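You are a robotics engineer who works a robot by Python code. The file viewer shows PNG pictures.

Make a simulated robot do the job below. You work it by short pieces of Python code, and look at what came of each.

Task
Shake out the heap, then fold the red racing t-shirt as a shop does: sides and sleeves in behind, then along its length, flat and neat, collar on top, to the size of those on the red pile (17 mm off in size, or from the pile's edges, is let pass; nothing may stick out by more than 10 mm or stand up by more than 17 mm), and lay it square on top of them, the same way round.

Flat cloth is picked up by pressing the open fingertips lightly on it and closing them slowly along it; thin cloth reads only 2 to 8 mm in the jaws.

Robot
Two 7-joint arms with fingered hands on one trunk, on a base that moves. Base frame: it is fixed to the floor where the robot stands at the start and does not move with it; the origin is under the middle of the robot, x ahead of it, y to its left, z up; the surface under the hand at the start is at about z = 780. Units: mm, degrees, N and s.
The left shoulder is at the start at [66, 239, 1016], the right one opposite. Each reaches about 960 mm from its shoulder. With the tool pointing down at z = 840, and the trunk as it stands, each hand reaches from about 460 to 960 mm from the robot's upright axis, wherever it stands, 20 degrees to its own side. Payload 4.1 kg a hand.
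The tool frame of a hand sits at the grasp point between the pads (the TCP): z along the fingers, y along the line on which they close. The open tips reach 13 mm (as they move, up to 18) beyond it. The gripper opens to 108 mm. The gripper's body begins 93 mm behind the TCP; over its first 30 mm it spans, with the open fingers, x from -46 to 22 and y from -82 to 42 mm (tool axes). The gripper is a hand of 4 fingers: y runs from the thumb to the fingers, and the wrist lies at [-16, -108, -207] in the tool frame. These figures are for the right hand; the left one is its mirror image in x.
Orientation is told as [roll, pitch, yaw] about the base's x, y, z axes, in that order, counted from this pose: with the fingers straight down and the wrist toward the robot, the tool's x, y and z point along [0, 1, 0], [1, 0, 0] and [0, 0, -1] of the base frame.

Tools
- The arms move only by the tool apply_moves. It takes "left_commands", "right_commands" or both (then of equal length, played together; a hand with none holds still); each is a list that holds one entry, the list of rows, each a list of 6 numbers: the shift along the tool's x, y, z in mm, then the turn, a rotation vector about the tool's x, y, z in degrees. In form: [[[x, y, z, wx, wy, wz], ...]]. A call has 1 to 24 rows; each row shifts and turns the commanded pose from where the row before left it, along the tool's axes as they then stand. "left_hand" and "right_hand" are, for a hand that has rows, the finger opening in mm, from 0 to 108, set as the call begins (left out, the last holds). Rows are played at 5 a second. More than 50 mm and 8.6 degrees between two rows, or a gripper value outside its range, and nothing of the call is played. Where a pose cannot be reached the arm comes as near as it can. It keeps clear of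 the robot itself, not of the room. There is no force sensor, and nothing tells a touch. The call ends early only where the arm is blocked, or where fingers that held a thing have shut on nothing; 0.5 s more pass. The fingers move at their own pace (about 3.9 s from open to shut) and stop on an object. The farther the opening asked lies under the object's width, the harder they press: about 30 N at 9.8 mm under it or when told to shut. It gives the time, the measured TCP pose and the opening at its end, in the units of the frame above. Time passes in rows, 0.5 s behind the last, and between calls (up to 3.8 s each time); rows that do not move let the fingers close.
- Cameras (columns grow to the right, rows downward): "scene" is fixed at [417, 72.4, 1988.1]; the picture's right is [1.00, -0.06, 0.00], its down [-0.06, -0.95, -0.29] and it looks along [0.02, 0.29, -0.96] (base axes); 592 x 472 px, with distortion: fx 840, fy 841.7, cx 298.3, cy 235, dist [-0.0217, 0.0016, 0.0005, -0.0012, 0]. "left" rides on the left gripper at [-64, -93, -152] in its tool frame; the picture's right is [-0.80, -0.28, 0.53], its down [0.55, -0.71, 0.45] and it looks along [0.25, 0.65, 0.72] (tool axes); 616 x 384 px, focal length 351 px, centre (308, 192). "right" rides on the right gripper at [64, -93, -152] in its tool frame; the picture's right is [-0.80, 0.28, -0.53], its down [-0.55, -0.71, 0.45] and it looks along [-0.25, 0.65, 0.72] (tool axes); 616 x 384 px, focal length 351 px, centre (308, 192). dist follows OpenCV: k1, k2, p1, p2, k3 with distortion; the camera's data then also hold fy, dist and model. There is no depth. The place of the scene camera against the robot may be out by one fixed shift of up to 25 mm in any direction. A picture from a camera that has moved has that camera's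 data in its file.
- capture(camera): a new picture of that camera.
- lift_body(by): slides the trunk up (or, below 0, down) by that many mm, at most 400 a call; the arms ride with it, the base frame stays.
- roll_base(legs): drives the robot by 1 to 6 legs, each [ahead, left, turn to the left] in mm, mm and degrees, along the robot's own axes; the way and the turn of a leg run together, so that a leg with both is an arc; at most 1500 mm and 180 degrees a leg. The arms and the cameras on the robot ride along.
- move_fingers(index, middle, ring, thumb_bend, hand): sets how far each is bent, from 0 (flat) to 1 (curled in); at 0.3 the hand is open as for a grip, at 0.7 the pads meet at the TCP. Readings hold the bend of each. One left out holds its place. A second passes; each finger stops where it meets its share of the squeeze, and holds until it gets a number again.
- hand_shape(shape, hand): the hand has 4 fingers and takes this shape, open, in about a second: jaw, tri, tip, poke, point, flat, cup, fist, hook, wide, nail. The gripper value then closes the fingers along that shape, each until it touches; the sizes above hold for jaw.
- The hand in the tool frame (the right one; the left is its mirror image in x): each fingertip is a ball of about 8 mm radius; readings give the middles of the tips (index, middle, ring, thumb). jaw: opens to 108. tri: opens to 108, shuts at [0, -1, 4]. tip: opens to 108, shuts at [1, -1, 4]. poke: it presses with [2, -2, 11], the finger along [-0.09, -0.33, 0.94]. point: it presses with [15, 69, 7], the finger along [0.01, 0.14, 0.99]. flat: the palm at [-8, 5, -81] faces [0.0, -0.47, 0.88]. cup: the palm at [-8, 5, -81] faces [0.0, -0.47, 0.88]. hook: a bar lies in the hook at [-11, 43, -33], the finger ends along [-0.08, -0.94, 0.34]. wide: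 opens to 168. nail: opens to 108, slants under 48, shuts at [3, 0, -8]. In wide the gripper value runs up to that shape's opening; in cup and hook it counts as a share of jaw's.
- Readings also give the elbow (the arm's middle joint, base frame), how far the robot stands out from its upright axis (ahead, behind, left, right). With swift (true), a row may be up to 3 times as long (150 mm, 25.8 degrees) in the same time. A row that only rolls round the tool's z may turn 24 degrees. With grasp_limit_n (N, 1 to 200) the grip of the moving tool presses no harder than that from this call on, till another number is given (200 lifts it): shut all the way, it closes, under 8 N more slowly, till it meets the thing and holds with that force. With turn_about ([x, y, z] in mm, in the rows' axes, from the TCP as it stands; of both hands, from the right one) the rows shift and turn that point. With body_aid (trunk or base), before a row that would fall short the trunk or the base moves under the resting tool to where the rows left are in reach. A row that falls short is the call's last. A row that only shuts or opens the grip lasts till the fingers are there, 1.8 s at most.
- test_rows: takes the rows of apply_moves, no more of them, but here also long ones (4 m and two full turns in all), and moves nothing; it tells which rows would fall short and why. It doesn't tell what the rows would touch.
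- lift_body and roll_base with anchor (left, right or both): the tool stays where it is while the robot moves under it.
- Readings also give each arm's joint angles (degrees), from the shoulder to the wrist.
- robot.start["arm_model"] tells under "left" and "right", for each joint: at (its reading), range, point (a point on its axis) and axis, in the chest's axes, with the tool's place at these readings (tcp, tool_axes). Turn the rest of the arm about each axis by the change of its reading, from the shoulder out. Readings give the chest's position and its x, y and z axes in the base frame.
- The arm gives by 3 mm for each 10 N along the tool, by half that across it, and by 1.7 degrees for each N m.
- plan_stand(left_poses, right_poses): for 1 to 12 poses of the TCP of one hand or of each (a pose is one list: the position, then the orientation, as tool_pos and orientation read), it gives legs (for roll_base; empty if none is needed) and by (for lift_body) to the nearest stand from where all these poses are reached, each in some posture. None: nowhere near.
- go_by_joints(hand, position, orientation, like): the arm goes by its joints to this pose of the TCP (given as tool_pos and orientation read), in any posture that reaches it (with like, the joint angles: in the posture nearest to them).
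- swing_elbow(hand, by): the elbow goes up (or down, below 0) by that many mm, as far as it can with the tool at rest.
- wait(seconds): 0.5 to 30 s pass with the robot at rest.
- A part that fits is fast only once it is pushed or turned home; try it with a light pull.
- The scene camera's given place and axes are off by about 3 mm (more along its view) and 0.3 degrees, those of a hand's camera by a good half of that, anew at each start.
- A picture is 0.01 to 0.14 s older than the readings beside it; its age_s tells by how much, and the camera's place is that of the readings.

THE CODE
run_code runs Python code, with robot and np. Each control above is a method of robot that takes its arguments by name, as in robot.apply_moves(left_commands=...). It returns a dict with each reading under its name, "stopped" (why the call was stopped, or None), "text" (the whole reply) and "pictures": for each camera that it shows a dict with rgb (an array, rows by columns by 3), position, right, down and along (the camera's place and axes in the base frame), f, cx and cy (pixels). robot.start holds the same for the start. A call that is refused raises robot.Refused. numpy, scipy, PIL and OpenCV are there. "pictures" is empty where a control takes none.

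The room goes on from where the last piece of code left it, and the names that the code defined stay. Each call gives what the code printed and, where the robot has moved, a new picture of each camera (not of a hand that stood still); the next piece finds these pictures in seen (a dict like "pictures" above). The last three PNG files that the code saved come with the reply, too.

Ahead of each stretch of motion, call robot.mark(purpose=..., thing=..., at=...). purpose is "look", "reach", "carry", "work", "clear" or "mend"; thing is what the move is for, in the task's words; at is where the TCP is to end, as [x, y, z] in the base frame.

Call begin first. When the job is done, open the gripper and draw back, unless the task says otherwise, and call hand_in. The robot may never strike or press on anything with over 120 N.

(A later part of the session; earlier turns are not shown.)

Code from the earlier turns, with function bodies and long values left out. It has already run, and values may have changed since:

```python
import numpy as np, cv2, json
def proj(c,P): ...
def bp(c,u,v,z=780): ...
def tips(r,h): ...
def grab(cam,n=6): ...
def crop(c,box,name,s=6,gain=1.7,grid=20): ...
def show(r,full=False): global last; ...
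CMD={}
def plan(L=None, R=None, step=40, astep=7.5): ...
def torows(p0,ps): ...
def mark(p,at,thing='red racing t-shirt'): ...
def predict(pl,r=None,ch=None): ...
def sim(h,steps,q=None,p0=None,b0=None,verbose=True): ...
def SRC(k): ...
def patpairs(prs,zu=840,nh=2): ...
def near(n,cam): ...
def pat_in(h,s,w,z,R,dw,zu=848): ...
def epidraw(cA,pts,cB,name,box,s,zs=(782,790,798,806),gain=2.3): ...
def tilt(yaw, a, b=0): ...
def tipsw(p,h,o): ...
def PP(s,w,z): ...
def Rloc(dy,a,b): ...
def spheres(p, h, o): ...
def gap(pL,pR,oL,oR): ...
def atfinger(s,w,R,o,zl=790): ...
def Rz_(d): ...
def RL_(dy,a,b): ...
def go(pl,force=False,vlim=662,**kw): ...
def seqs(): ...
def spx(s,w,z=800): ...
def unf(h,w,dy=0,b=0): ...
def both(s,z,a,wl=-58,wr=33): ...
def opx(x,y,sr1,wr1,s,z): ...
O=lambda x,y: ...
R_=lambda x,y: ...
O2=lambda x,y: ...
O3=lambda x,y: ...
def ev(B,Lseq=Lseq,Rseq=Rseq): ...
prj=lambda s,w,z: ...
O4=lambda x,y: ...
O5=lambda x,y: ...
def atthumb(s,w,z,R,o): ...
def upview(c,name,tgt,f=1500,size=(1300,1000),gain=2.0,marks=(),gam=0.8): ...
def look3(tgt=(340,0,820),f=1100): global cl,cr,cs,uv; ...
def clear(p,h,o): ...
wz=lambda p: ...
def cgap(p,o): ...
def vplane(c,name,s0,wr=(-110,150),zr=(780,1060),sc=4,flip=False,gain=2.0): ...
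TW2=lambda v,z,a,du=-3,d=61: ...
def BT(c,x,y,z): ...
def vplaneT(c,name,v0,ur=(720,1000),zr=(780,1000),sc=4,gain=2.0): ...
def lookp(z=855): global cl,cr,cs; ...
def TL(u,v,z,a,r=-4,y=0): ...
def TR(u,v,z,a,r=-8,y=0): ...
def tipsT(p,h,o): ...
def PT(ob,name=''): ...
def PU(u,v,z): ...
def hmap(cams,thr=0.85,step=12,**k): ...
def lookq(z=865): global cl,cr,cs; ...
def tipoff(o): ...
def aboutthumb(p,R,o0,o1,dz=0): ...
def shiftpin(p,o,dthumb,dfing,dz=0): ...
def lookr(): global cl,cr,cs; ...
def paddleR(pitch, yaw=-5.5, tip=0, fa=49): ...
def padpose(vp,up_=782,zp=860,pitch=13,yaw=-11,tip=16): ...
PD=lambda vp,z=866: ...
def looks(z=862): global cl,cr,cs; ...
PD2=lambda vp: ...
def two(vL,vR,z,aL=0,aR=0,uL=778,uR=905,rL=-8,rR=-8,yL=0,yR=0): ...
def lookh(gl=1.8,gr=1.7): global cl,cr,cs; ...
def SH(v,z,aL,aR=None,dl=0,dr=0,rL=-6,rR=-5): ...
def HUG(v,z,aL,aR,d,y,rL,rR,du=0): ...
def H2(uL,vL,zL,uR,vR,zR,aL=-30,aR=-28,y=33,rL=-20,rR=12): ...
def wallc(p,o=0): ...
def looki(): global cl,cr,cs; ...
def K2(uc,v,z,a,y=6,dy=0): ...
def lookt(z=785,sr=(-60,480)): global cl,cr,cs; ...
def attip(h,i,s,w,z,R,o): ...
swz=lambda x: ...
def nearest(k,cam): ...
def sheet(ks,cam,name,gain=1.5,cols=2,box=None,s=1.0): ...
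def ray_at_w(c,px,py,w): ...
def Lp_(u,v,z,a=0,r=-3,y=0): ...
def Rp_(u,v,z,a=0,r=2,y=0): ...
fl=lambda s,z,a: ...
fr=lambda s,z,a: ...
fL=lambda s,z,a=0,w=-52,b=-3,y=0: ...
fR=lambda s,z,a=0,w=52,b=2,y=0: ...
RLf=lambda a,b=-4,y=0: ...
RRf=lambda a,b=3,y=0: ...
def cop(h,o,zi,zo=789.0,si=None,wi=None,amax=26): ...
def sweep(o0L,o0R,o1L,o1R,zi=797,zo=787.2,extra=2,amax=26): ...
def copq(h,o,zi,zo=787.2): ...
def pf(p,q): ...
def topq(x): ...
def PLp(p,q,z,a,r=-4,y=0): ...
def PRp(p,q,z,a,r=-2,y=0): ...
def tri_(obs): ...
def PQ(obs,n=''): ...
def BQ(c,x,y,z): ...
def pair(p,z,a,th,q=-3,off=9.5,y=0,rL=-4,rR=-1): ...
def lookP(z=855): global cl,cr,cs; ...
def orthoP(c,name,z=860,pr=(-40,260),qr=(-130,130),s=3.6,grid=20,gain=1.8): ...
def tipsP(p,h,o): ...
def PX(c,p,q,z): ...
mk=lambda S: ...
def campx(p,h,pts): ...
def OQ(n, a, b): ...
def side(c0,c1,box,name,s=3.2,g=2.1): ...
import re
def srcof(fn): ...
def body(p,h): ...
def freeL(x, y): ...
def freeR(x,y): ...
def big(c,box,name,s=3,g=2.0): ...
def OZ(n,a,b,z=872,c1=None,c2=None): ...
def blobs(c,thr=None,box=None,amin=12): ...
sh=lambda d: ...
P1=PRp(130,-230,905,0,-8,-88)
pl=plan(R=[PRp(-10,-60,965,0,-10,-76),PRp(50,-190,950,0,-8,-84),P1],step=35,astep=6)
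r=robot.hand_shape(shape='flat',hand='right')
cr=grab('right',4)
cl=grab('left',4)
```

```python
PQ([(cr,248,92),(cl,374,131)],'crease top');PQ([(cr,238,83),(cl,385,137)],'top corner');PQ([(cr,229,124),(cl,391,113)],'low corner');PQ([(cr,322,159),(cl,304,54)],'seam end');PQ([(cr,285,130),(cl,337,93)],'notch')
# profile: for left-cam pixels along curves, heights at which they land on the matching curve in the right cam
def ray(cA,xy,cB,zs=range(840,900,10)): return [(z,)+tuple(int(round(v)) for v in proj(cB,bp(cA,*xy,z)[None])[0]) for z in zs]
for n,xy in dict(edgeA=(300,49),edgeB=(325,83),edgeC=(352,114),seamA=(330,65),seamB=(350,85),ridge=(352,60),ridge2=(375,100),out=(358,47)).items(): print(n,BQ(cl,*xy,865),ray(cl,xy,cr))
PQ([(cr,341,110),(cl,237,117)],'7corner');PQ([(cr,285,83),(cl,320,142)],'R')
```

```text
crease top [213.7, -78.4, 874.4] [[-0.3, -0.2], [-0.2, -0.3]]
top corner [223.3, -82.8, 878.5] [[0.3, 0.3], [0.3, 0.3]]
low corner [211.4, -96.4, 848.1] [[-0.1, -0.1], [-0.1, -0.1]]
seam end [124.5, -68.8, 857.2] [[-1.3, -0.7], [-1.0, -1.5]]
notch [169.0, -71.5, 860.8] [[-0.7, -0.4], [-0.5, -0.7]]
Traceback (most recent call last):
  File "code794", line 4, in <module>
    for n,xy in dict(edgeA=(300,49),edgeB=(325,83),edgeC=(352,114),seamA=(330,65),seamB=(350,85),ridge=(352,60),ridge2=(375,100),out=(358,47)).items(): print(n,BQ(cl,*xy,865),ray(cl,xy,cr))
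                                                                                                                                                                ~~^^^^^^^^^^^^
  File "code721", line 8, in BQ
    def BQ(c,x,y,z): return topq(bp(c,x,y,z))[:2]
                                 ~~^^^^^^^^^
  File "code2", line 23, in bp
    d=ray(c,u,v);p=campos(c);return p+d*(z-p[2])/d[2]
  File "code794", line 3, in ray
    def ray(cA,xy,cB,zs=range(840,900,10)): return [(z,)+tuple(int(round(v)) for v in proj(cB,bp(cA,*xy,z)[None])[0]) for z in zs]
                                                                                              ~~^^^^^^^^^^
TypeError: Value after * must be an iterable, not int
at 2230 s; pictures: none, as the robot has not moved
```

```python
cands=[]
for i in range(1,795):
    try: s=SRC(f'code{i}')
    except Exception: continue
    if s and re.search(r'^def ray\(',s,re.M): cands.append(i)
print(cands)
s=SRC(f'code{[c for c in cands if c!=794][-1]}');L_=s.split('\n');i=[k for k,l in enumerate(L_) if l.startswith('def ray(')][0];blk=[L_[i]]
for l in L_[i+1:]:
    if l.startswith(' '): blk.append(l)
    else: break
print('\n'.join(blk));exec('\n'.join(blk),globals())
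def epi(cA,xy,cB,zs=range(840,900,10)): return [(z,)+tuple(int(round(v)) for v in proj(cB,bp(cA,*xy,z)[None])[0]) for z in zs]
for n,xy in dict(edgeA=(300,49),edgeB=(325,83),edgeC=(352,114),seamA=(330,65),seamB=(350,85),ridge=(352,60),ridge2=(375,100),out=(358,47)).items(): print(n,BQ(cl,*xy,865),epi(cl,xy,cr))
PQ([(cr,341,110),(cl,237,117)],'7corner');PQ([(cr,285,83),(cl,320,142)],'R')
```

```text
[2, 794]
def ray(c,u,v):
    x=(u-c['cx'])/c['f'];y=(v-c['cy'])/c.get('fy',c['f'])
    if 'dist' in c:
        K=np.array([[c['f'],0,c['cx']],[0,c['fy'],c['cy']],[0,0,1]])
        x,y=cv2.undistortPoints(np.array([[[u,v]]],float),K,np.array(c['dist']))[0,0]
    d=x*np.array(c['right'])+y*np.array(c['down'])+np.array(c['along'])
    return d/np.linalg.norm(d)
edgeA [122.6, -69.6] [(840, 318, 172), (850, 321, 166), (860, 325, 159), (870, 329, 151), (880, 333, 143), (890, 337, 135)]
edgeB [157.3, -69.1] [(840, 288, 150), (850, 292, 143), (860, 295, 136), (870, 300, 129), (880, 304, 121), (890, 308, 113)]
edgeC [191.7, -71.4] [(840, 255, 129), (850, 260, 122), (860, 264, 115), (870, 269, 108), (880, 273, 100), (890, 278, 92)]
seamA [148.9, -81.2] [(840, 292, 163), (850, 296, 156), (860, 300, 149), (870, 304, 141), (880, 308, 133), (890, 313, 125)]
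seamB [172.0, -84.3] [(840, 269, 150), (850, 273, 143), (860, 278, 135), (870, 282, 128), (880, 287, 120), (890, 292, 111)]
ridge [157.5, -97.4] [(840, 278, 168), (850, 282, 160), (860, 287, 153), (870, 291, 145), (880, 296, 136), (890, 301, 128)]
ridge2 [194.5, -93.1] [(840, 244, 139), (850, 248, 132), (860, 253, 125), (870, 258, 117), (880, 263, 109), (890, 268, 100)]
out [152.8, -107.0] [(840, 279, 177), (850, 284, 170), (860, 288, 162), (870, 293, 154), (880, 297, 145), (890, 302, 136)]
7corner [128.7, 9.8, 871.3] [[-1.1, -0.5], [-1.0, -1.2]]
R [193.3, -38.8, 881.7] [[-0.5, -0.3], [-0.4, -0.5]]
at 2230 s; pictures: none, as the robot has not moved
```

```python
FT=np.array(r['right_fingertips'],float)
def flatpose(p,q,z,roll,a=0,y=-90):
    P=PRp(p,q,z,a,roll,y);return (P[0]-P[1]@FT[1],P[1])
ft=lambda P:[[round(v) for v in topq(P[0]+P[1]@x)] for x in FT]
T0=flatpose(152,-89,860,-13);T1=flatpose(152,-45,858,-13)
print(ft(T0),ft(T1),body(T0,'right'),topq(T0[0]))
pl=plan(R=[flatpose(150,-100,900,-12),flatpose(152,-91,875,-13),T0],step=[20,10,4],astep=4);predict(pl)
mark('reach',T0)
cr0=cr;cl0=cl
r=go(pl)
print(r['right_fingertips'],[topq(x) for x in tips(r,'right')])
cr=grab('right',4);cl=grab('left',4);cs=grab('scene',6)
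crop(cr,(190,0,420,230),'a.png',s=4.6,gain=2.0,grid=10);side(cl0,cl,(220,0,440,170),'b.png',s=3.4,g=2.4)
```

```text
[[175, -100, 864], [152, -89, 860], [128, -97, 865], [176, -150, 856]] [[175, -56, 862], [152, -45, 858], [128, -53, 863], [176, -106, 854]] {'wrist': [140, -343, 998], 'cam': [222, -317, 951], 'palm': [152, -205, 901]} [164.0, -192.1, 821.1]
right q [  96.    5. -113.   92.   54.  -86.  147.] elbow [ 588.  234. 1186.] vmax 234.0 zmin 1186.0 err 0.0
t=2232.6 stopped=None
 left: uvz=[ 854.2  556.9 1003.8] rpy_t=[  7.7  46.6 -97.8] w=39.2 q=[98.6, 21.7, -99.2, 28.6, -72.4, 80.2, 86.0] el=[ 505.  561. 1246.]
 right: uvz=[675.4 508.4 821.4] rpy_t=[  2.4 -12.4 -11.4] w=0.0 q=[96.0, 5.5, -112.7, 92.7, 54.3, -86.8, 147.4] el=[ 586.  231. 1188.]
 base uv=[110. 224.] hd=16.2 chest z=1171.3
 err {'right': [0.2, -0.2, 0.3]}
[[13.3, 103.5, -26.7], [-11.1, 114.3, -20.3], [-34.9, 105.0, -26.3], [13.5, 53.7, -29.9]] [[175.3, -96.5, 870.2], [151.1, -84.6, 865.3], [127.2, -94.9, 868.2], [175.7, -145.9, 862.7]]
at 2233 s; pictures: scene, right, a.png, b.png
```

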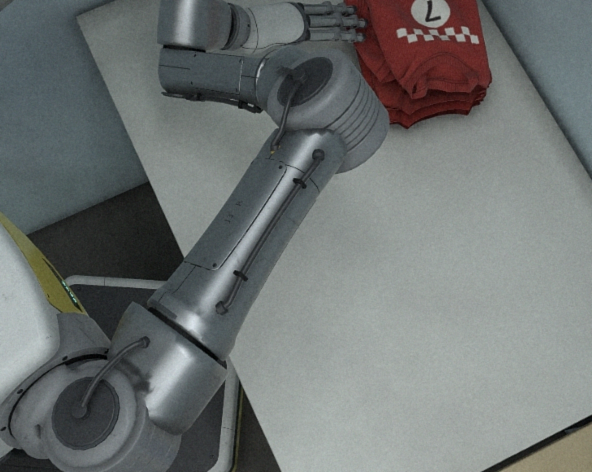

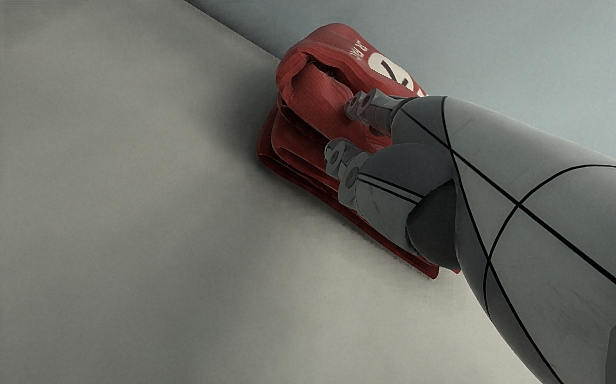

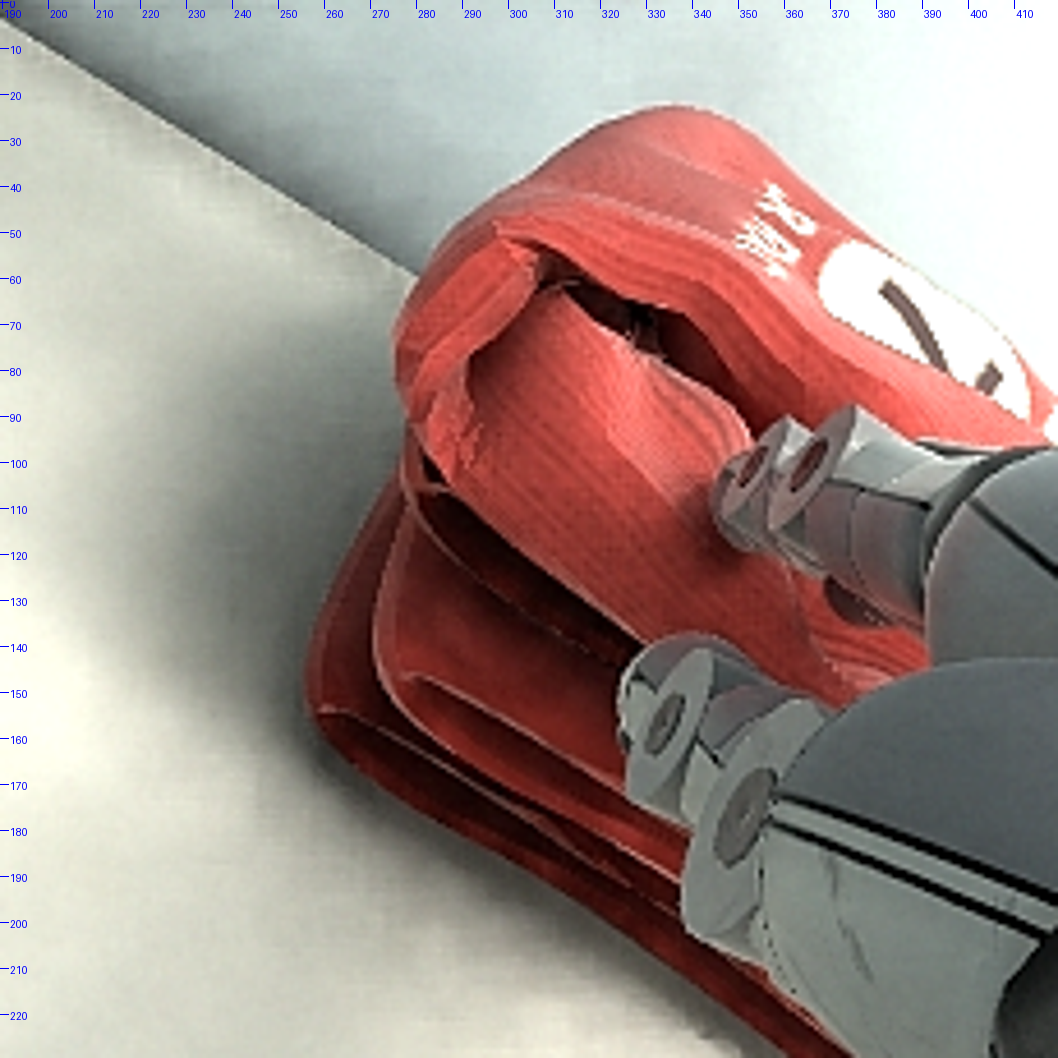

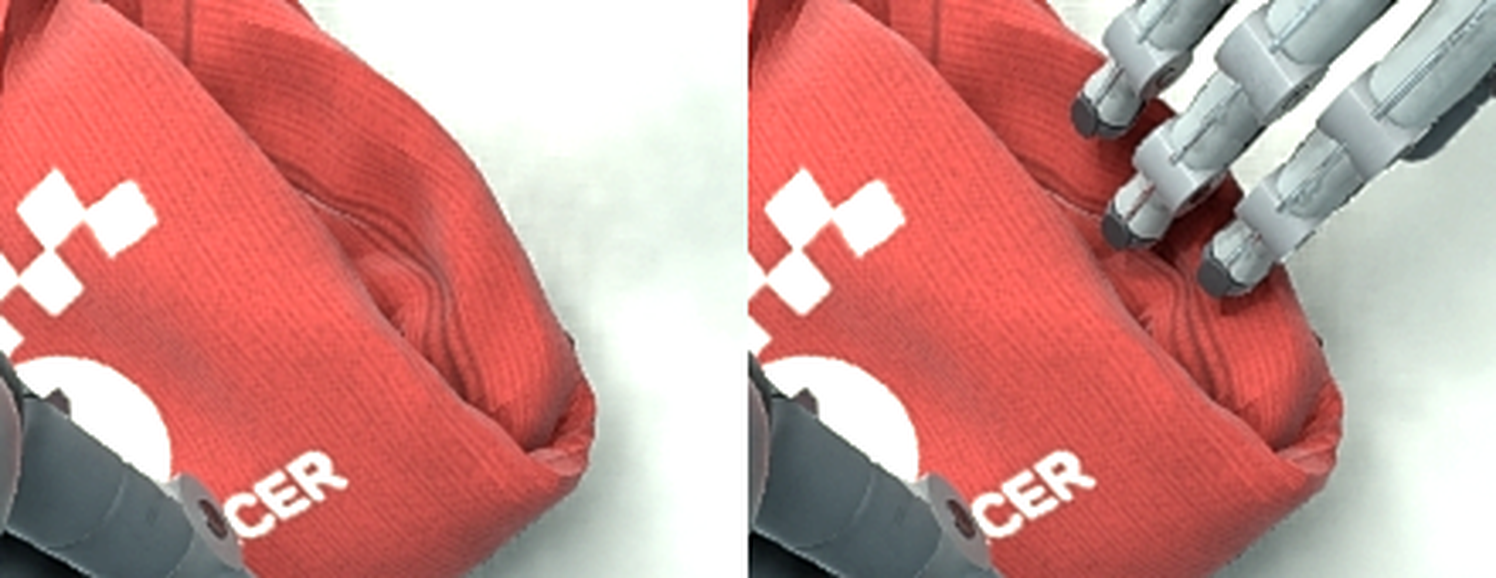

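```python
FT=np.array(r['right_fingertips'],float)
T0=flatpose(151,-85,857.5,-13);T1=flatpose(151,-65,856.5,-13)
pl=plan(R=[T0,T1],step=[3,4],astep=4);predict(pl)
mark('work',T1)
cr0=cr;cl1=cl
r=go(pl)
print(r['right_fingertips'],[topq(x) for x in tips(r,'right')])
cr=grab('right',4);cl=grab('left',4);cs0=cs;cs=grab('scene',6)
side(cr0,cr,(220,0,420,200),'a.png',s=3.6,g=2.0);side(cl0,cl,(200,0,440,190),'b.png',s=3.1,g=2.4);side(cs0,cs,(340,0,510,140),'c.png',s=4.2,g=1.7)
```

```text
right q [  95.    6. -114.   89.   53.  -84.  146.] elbow [ 592.  228. 1178.] vmax 234.0 zmin 1178.0 err 0.0
t=2234.9 stopped=None
 left: uvz=[ 854.2  556.8 1003.8] rpy_t=[  7.7  46.6 -97.8] w=39.2 q=[98.6, 21.7, -99.2, 28.6, -72.4, 80.2, 86.0] el=[ 505.  561. 1246.]
 right: uvz=[694.7 504.2 812.4] rpy_t=[  2.4 -12.4 -11.4] w=0.0 q=[94.6, 6.3, -113.6, 90.3, 52.8, -84.9, 145.7] el=[ 590.  225. 1180.]
 base uv=[110. 224.] hd=16.2 chest z=1171.3
 err {'right': [-0.2, -0.1, 0.4]}
[[13.3, 103.5, -26.7], [-11.1, 114.3, -20.3], [-34.9, 105.0, -26.3], [13.5, 53.7, -29.9]] [[174.8, -76.9, 861.2], [150.6, -64.9, 856.3], [126.7, -75.2, 859.2], [175.3, -126.2, 853.7]]
at 2235 s; pictures: scene, right, a.png, b.png, c.png
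```

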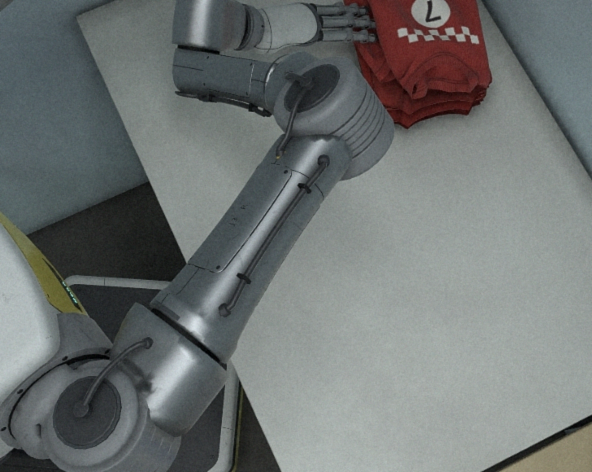

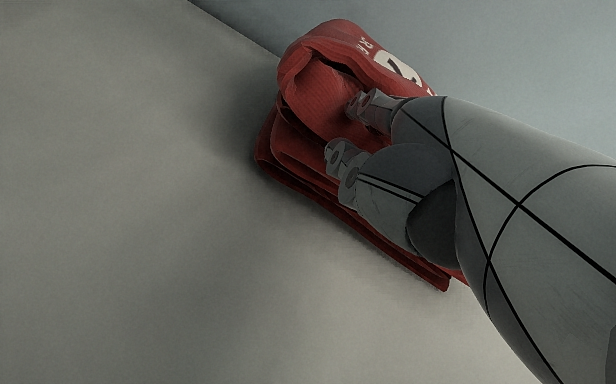

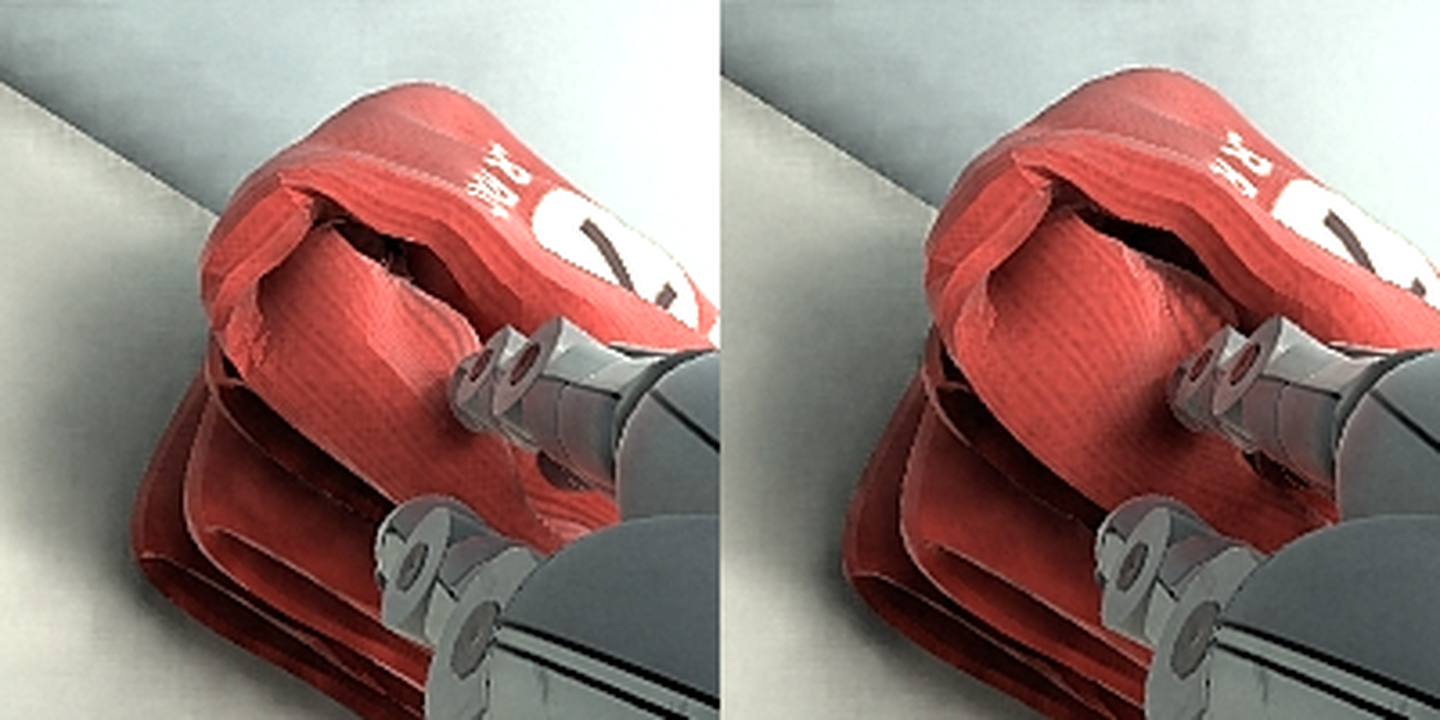

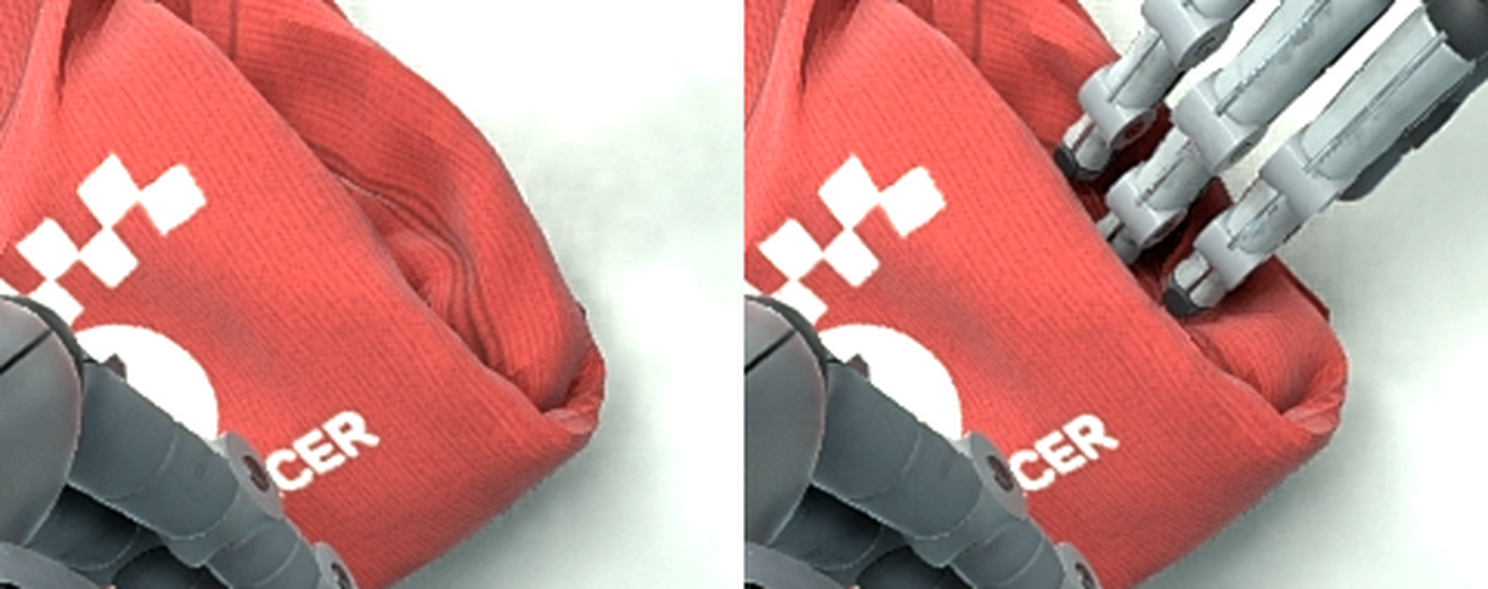

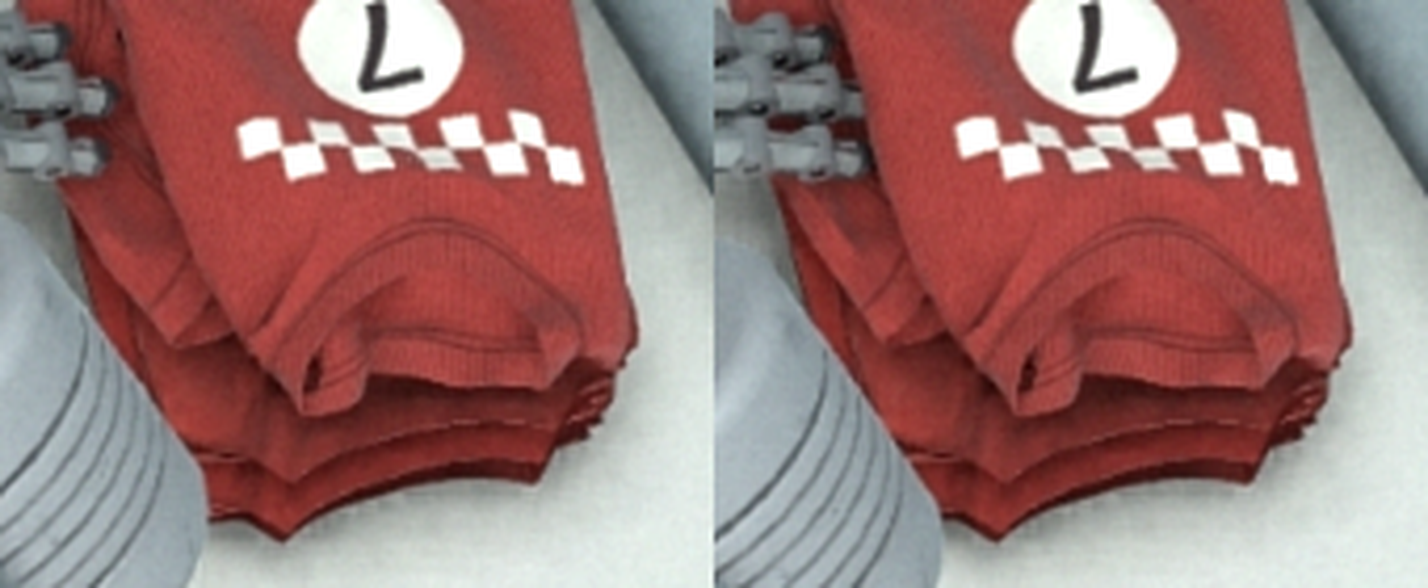

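```python
T2=flatpose(151,-43,856.5,-14)
print(ft(T2))
pl=plan(R=[T2],step=4,astep=4)
mark('work',T2)
cr0=cr;cl1=cl
r=go(pl)
print(r['right_fingertips'],[topq(x) for x in tips(r,'right')])
cr=grab('right',4);cl=grab('left',4);cs=grab('scene',6)
side(cr0,cr,(220,0,420,200),'a.png',s=3.6,g=2.0);side(cl0,cl,(200,0,440,190),'b.png',s=3.1,g=2.4);side(cs0,cs,(340,0,510,140),'c.png',s=4.2,g=1.7)
```

```text
[[175, -55, 861], [151, -43, 856], [127, -53, 859], [176, -104, 853]]
t=2236.6 stopped=None
 left: uvz=[ 854.2  556.8 1003.9] rpy_t=[  7.7  46.6 -97.8] w=39.2 q=[98.5, 21.7, -99.2, 28.7, -72.4, 80.1, 86.0] el=[ 505.  561. 1246.]
 right: uvz=[716.8 500.4 810.7] rpy_t=[  2.4 -13.5 -11.4] w=0.0 q=[94.5, 6.6, -115.3, 87.9, 52.1, -82.7, 144.7] el=[ 591.  223. 1181.]
 base uv=[110. 224.] hd=16.2 chest z=1172.6
 err {'right': [-0.4, 0.3, 0.5]}
[[13.3, 103.5, -26.7], [-11.1, 114.3, -20.3], [-34.9, 105.0, -26.3], [13.5, 53.7, -29.9]] [[175.4, -55.4, 861.3], [151.2, -43.3, 856.7], [127.2, -53.7, 859.3], [175.8, -104.6, 852.8]]
at 2237 s; pictures: scene, right, a.png, b.png, c.png
```

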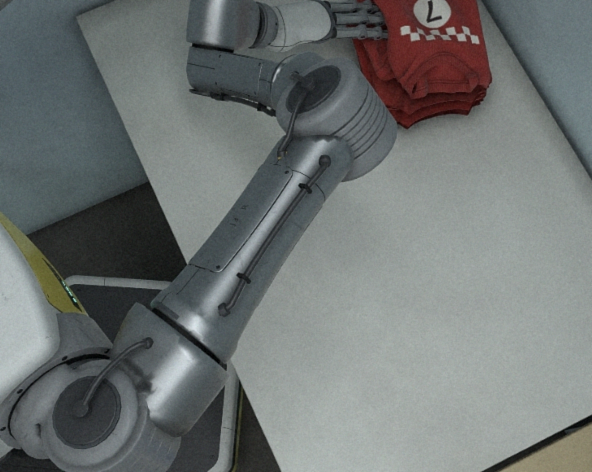

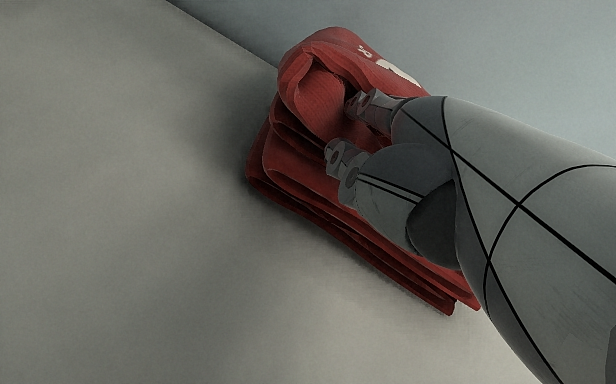

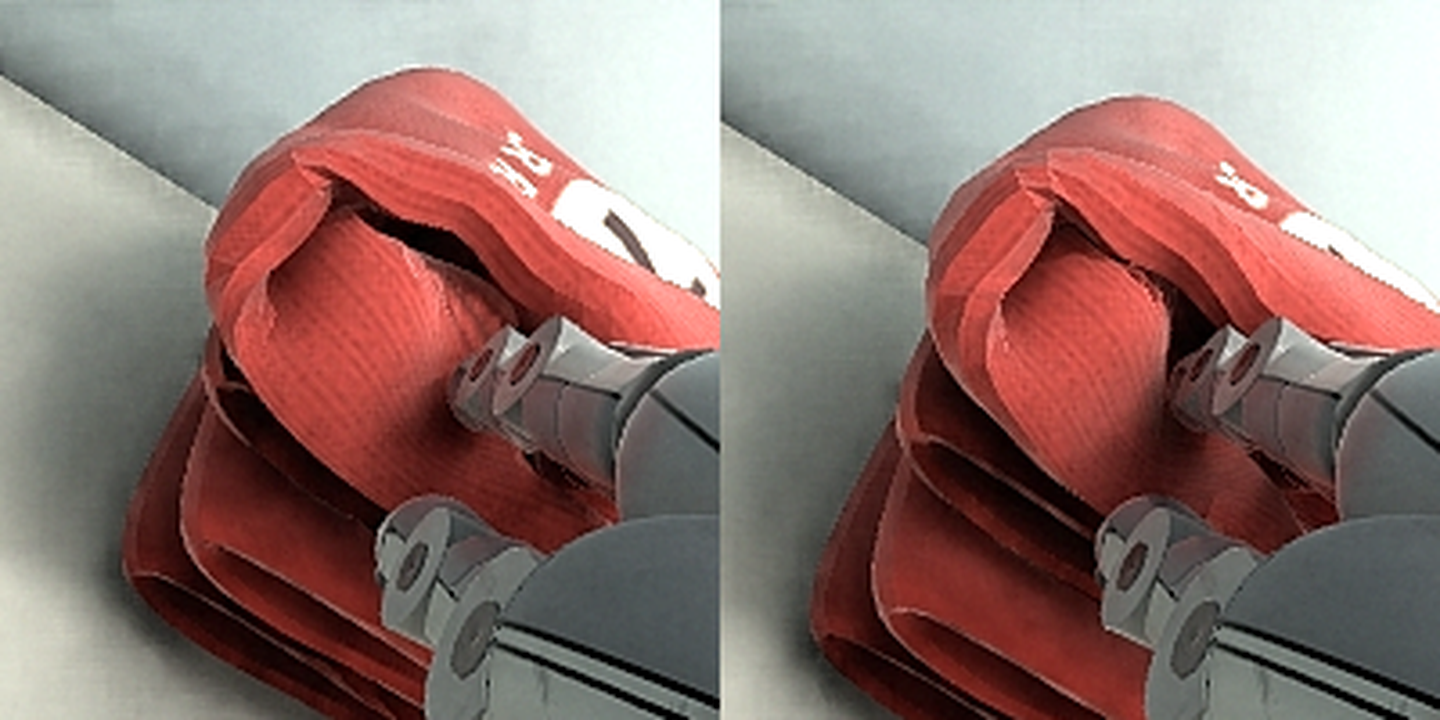

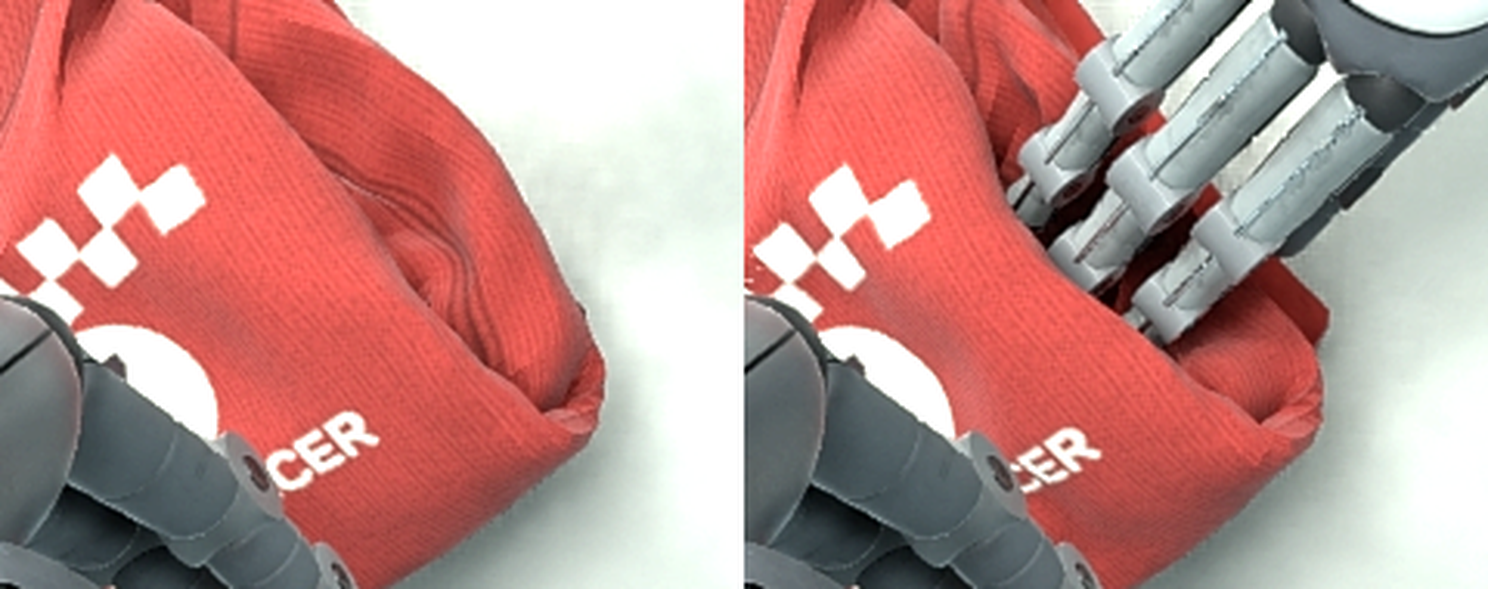

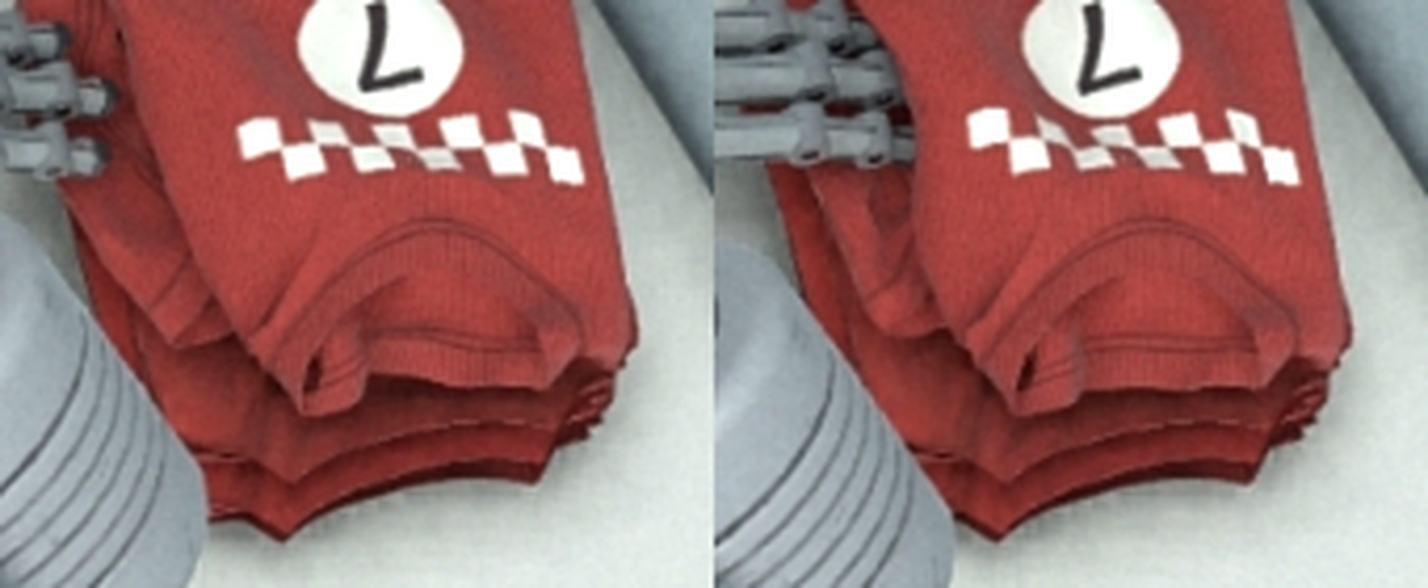

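```python
W1=flatpose(151,-43,870,-18);W2=flatpose(151,-75,875,-18);W3=flatpose(148,-112,885,-15)
pl=plan(R=[W1,W2,W3],step=[4,5,10],astep=3)
mark('clear',W3)
cr0=cr;cl1=cl
r=go(pl)
cr=grab('right',4);cl=grab('left',4);cs=grab('scene',6)
crop(cr,(190,0,420,230),'a.png',s=4.6,gain=2.0,grid=10);orthoP(cl,'b.png',z=865,gain=2.4);side(cs0,cs,(340,0,510,140),'c.png',s=4.2,g=1.7)
```

```text
t=2239.8 stopped=None
 left: uvz=[ 854.   556.7 1003.9] rpy_t=[  7.7  46.6 -97.8] w=39.2 q=[98.6, 21.7, -99.2, 28.6, -72.3, 80.3, 85.9] el=[ 505.  561. 1245.]
 right: uvz=[649.2 510.6 837.5] rpy_t=[  3.  -14.7 -11.4] w=0.0 q=[94.4, 5.2, -108.7, 96.4, 51.8, -94.7, 148.6] el=[ 586.  231. 1179.]
 base uv=[110. 224.] hd=16.2 chest z=1171.0
 err {'right': [-0.5, 0.2, 0.6]}
at 2240 s; pictures: scene, right, a.png, b.png, c.png
```

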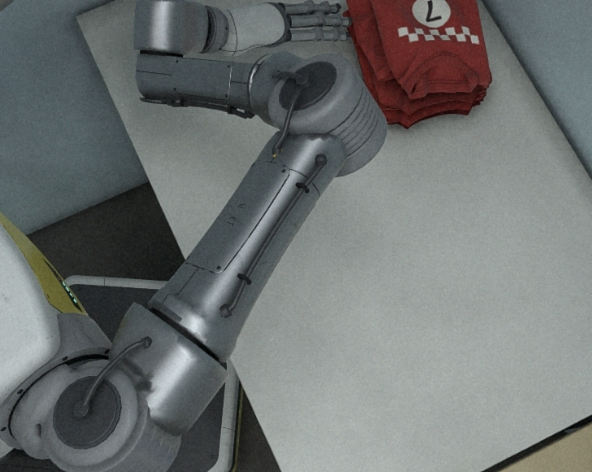

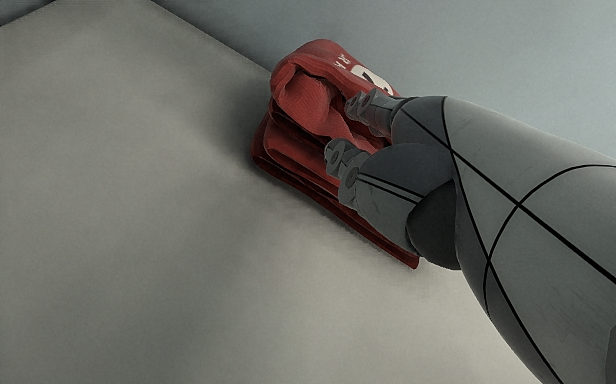

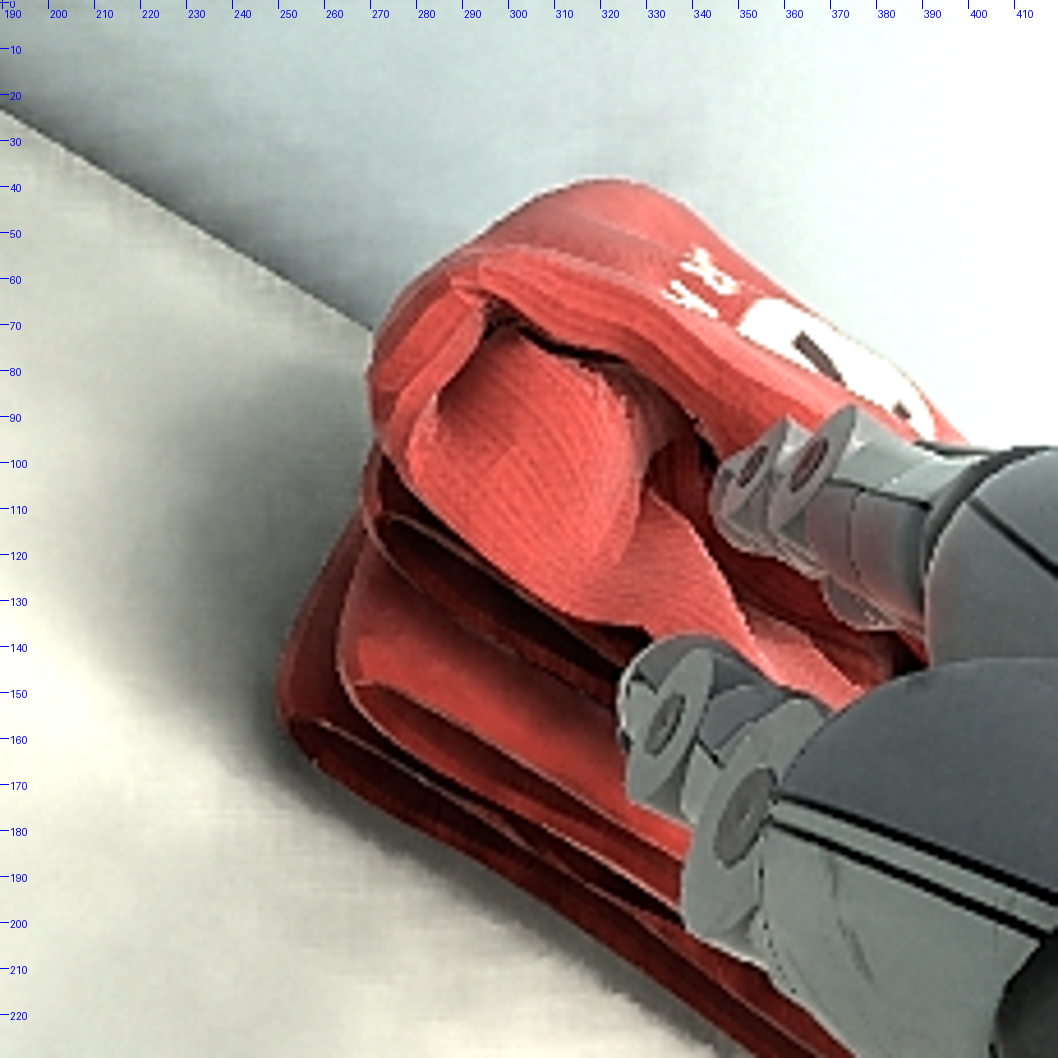

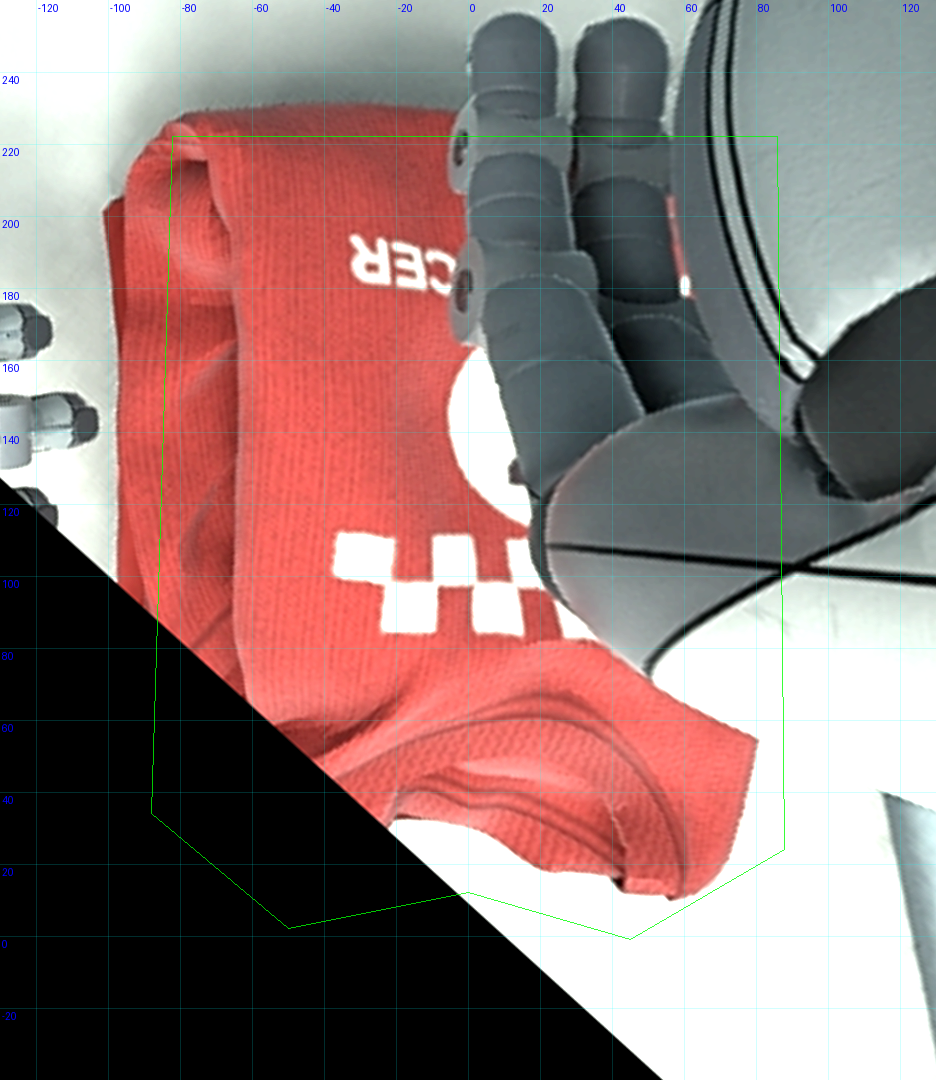

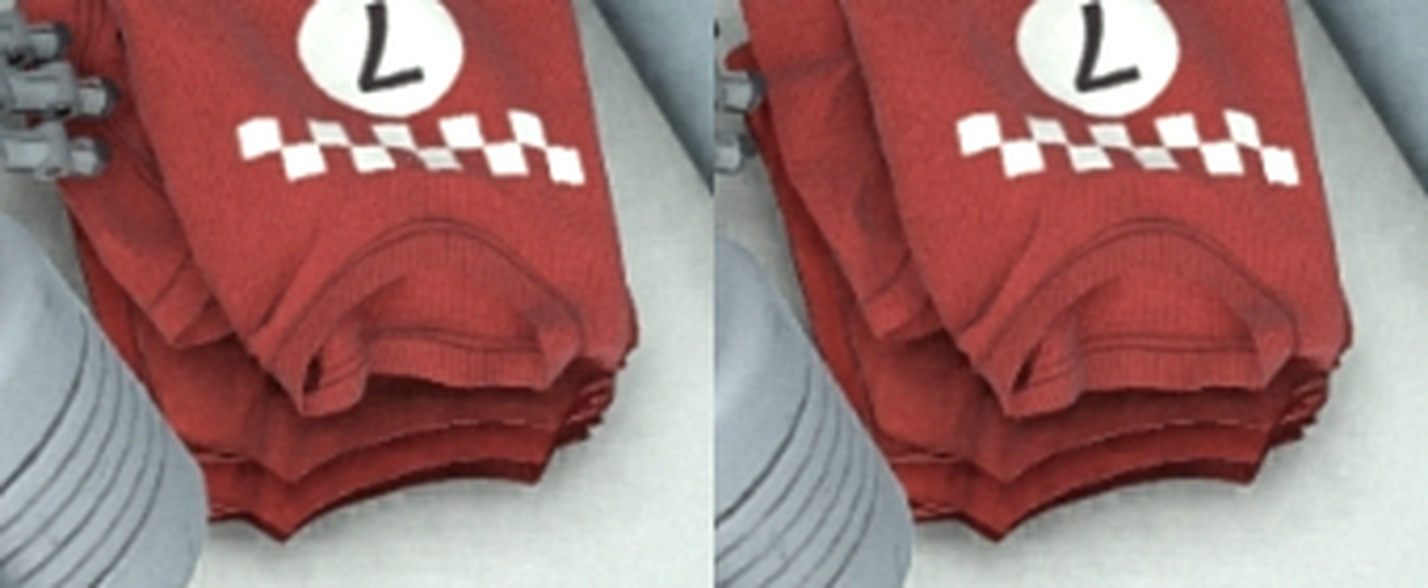

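```python
def thumbpose(p,q,z,roll,o,a=0,y=-90):
    P=PRp(p,q,z,a,roll,y);t=np.array([1-8*o/108,-9-o*52/108,3-o/108]);return (P[0]-P[1]@t,P[1])
for roll,y in ((-48,-90),(-48,-80),(-42,-85)):
    A0=thumbpose(160,-110,872,roll,36,0,y);A1=thumbpose(160,-58,860,roll,36,0,y)
    print(roll,y,tipsP(A1,'right',36),tipsP(A1,'right',4),body(A1,'right'));sim('right',[(A0,None),(A1,None)])
    pl=plan(R=[A0,A1],step=40,astep=8);print(robot.test_rows(right_commands=[torows(CMD['right'],pl['right'])])['text'][:200])
f=lambda t:(260-t[1]/3.6,t[0]/3.6-130)
print(PX(cl,*f((103,212)),865))
for xy in ((251,150),(257,163),(264,140),(270,152),(269,108)): PQ([(cr,*xy),(cl,*PX(cl,*f((103,212)),865))],str(xy))
crop(cl,(270,0,410,160),'b.png',s=7,gain=2.6,grid=10)
```

```text
-48 -90 [[168, -22, 899], [149, -21, 896], [130, -23, 896], [160, -58, 860]] [[168, -33, 887], [150, -32, 884], [131, -34, 885], [161, -47, 871]] {'wrist': [121, -266, 939], 'cam': [207, -220, 924], 'palm': [140, -97, 938]}
  r [771. 486. 893.] q [  96.    4. -126.   86.   35. -102.  156.] el [ 581.  240. 1180.] vmax 240 marg 13 err 0.0
  r [822. 476. 881.] q [  94.    5. -129.   79.   33.  -95.  155.] el [ 588.  229. 1169.] vmax 229 marg 17 err 0.0
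every row is in reach
right fingertips at the last pose, as now bent (base frame): [[633.0, 761.0, 977.0], [649.0, 740.0, 977.0], [646.0, 715.0, 971.0], [595.0, 757.0, 942.0]]
-48 -80 [[176, -25, 898], [158, -21, 898], [140, -21, 900], [160, -58, 860]] [[175, -35, 886], [156, -32, 886], [138, -31, 888], [164, -48, 871]] {'wrist': [107, -262, 939], 'cam': [195, -227, 915], 'palm': [145, -97, 939]}
  r [771. 490. 893.] q [  98.    4. -129.   89.   31.  -98.  151.] el [ 582.  239. 1194.] vmax 239 marg 17 err 0.0
  r [822. 480. 881.] q [  96.    6. -132.   82.   29.  -91.  150.] el [ 590.  227. 1182.] vmax 227 marg 15 err 0.0
every row is in reach
right fingertips at the last pose, as now bent (base frame): [[625.0, 782.0, 977.0], [643.0, 763.0, 980.0], [643.0, 737.0, 977.0], [590.0, 770.0, 942.0]]
-42 -85 [[173, -20, 894], [154, -17, 893], [136, -18, 895], [160, -58, 860]] [[172, -31, 884], [153, -29, 883], [135, -30, 884], [163, -47, 870]] {'wrist': [116, -255, 960], 'cam': [203, -217, 935], 'palm': [144, -89, 943]}
  r [773. 488. 892.] q [  97.    6. -125.   89.   35.  -96.  151.] el [ 589.  228. 1196.] vmax 231 marg 19 err 0.0
  r [824. 478. 880.] q [  95.    8. -128.   82.   33.  -89.  149.] el [ 596.  216. 1184.] vmax 216 marg 19 err 0.0
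every row is in reach
right fingertips at the last pose, as now bent (base frame): [[640.0, 776.0, 970.0], [658.0, 756.0, 971.0], [655.0, 730.0, 967.0], [600.0, 767.0, 939.0]]
(np.float64(388.0029593537331), np.float64(99.86966704313728))
(251, 150) [206.3, -100.1, 804.3] [[5.4, 3.6], [3.1, 4.4]]
(257, 163) [201.3, -100.1, 796.6] [[0.2, 0.2], [0.2, 0.2]]
(264, 140) [204.2, -100.4, 819.2] [[3.3, 2.2], [1.9, 2.7]]
(270, 152) [199.5, -100.5, 813.0] [[-1.6, -1.1], [-0.8, -1.4]]
(269, 108) [209.2, -101.0, 845.4] [[9.1, 6.2], [5.6, 7.5]]
at 2240 s; pictures: scene, b.png
```

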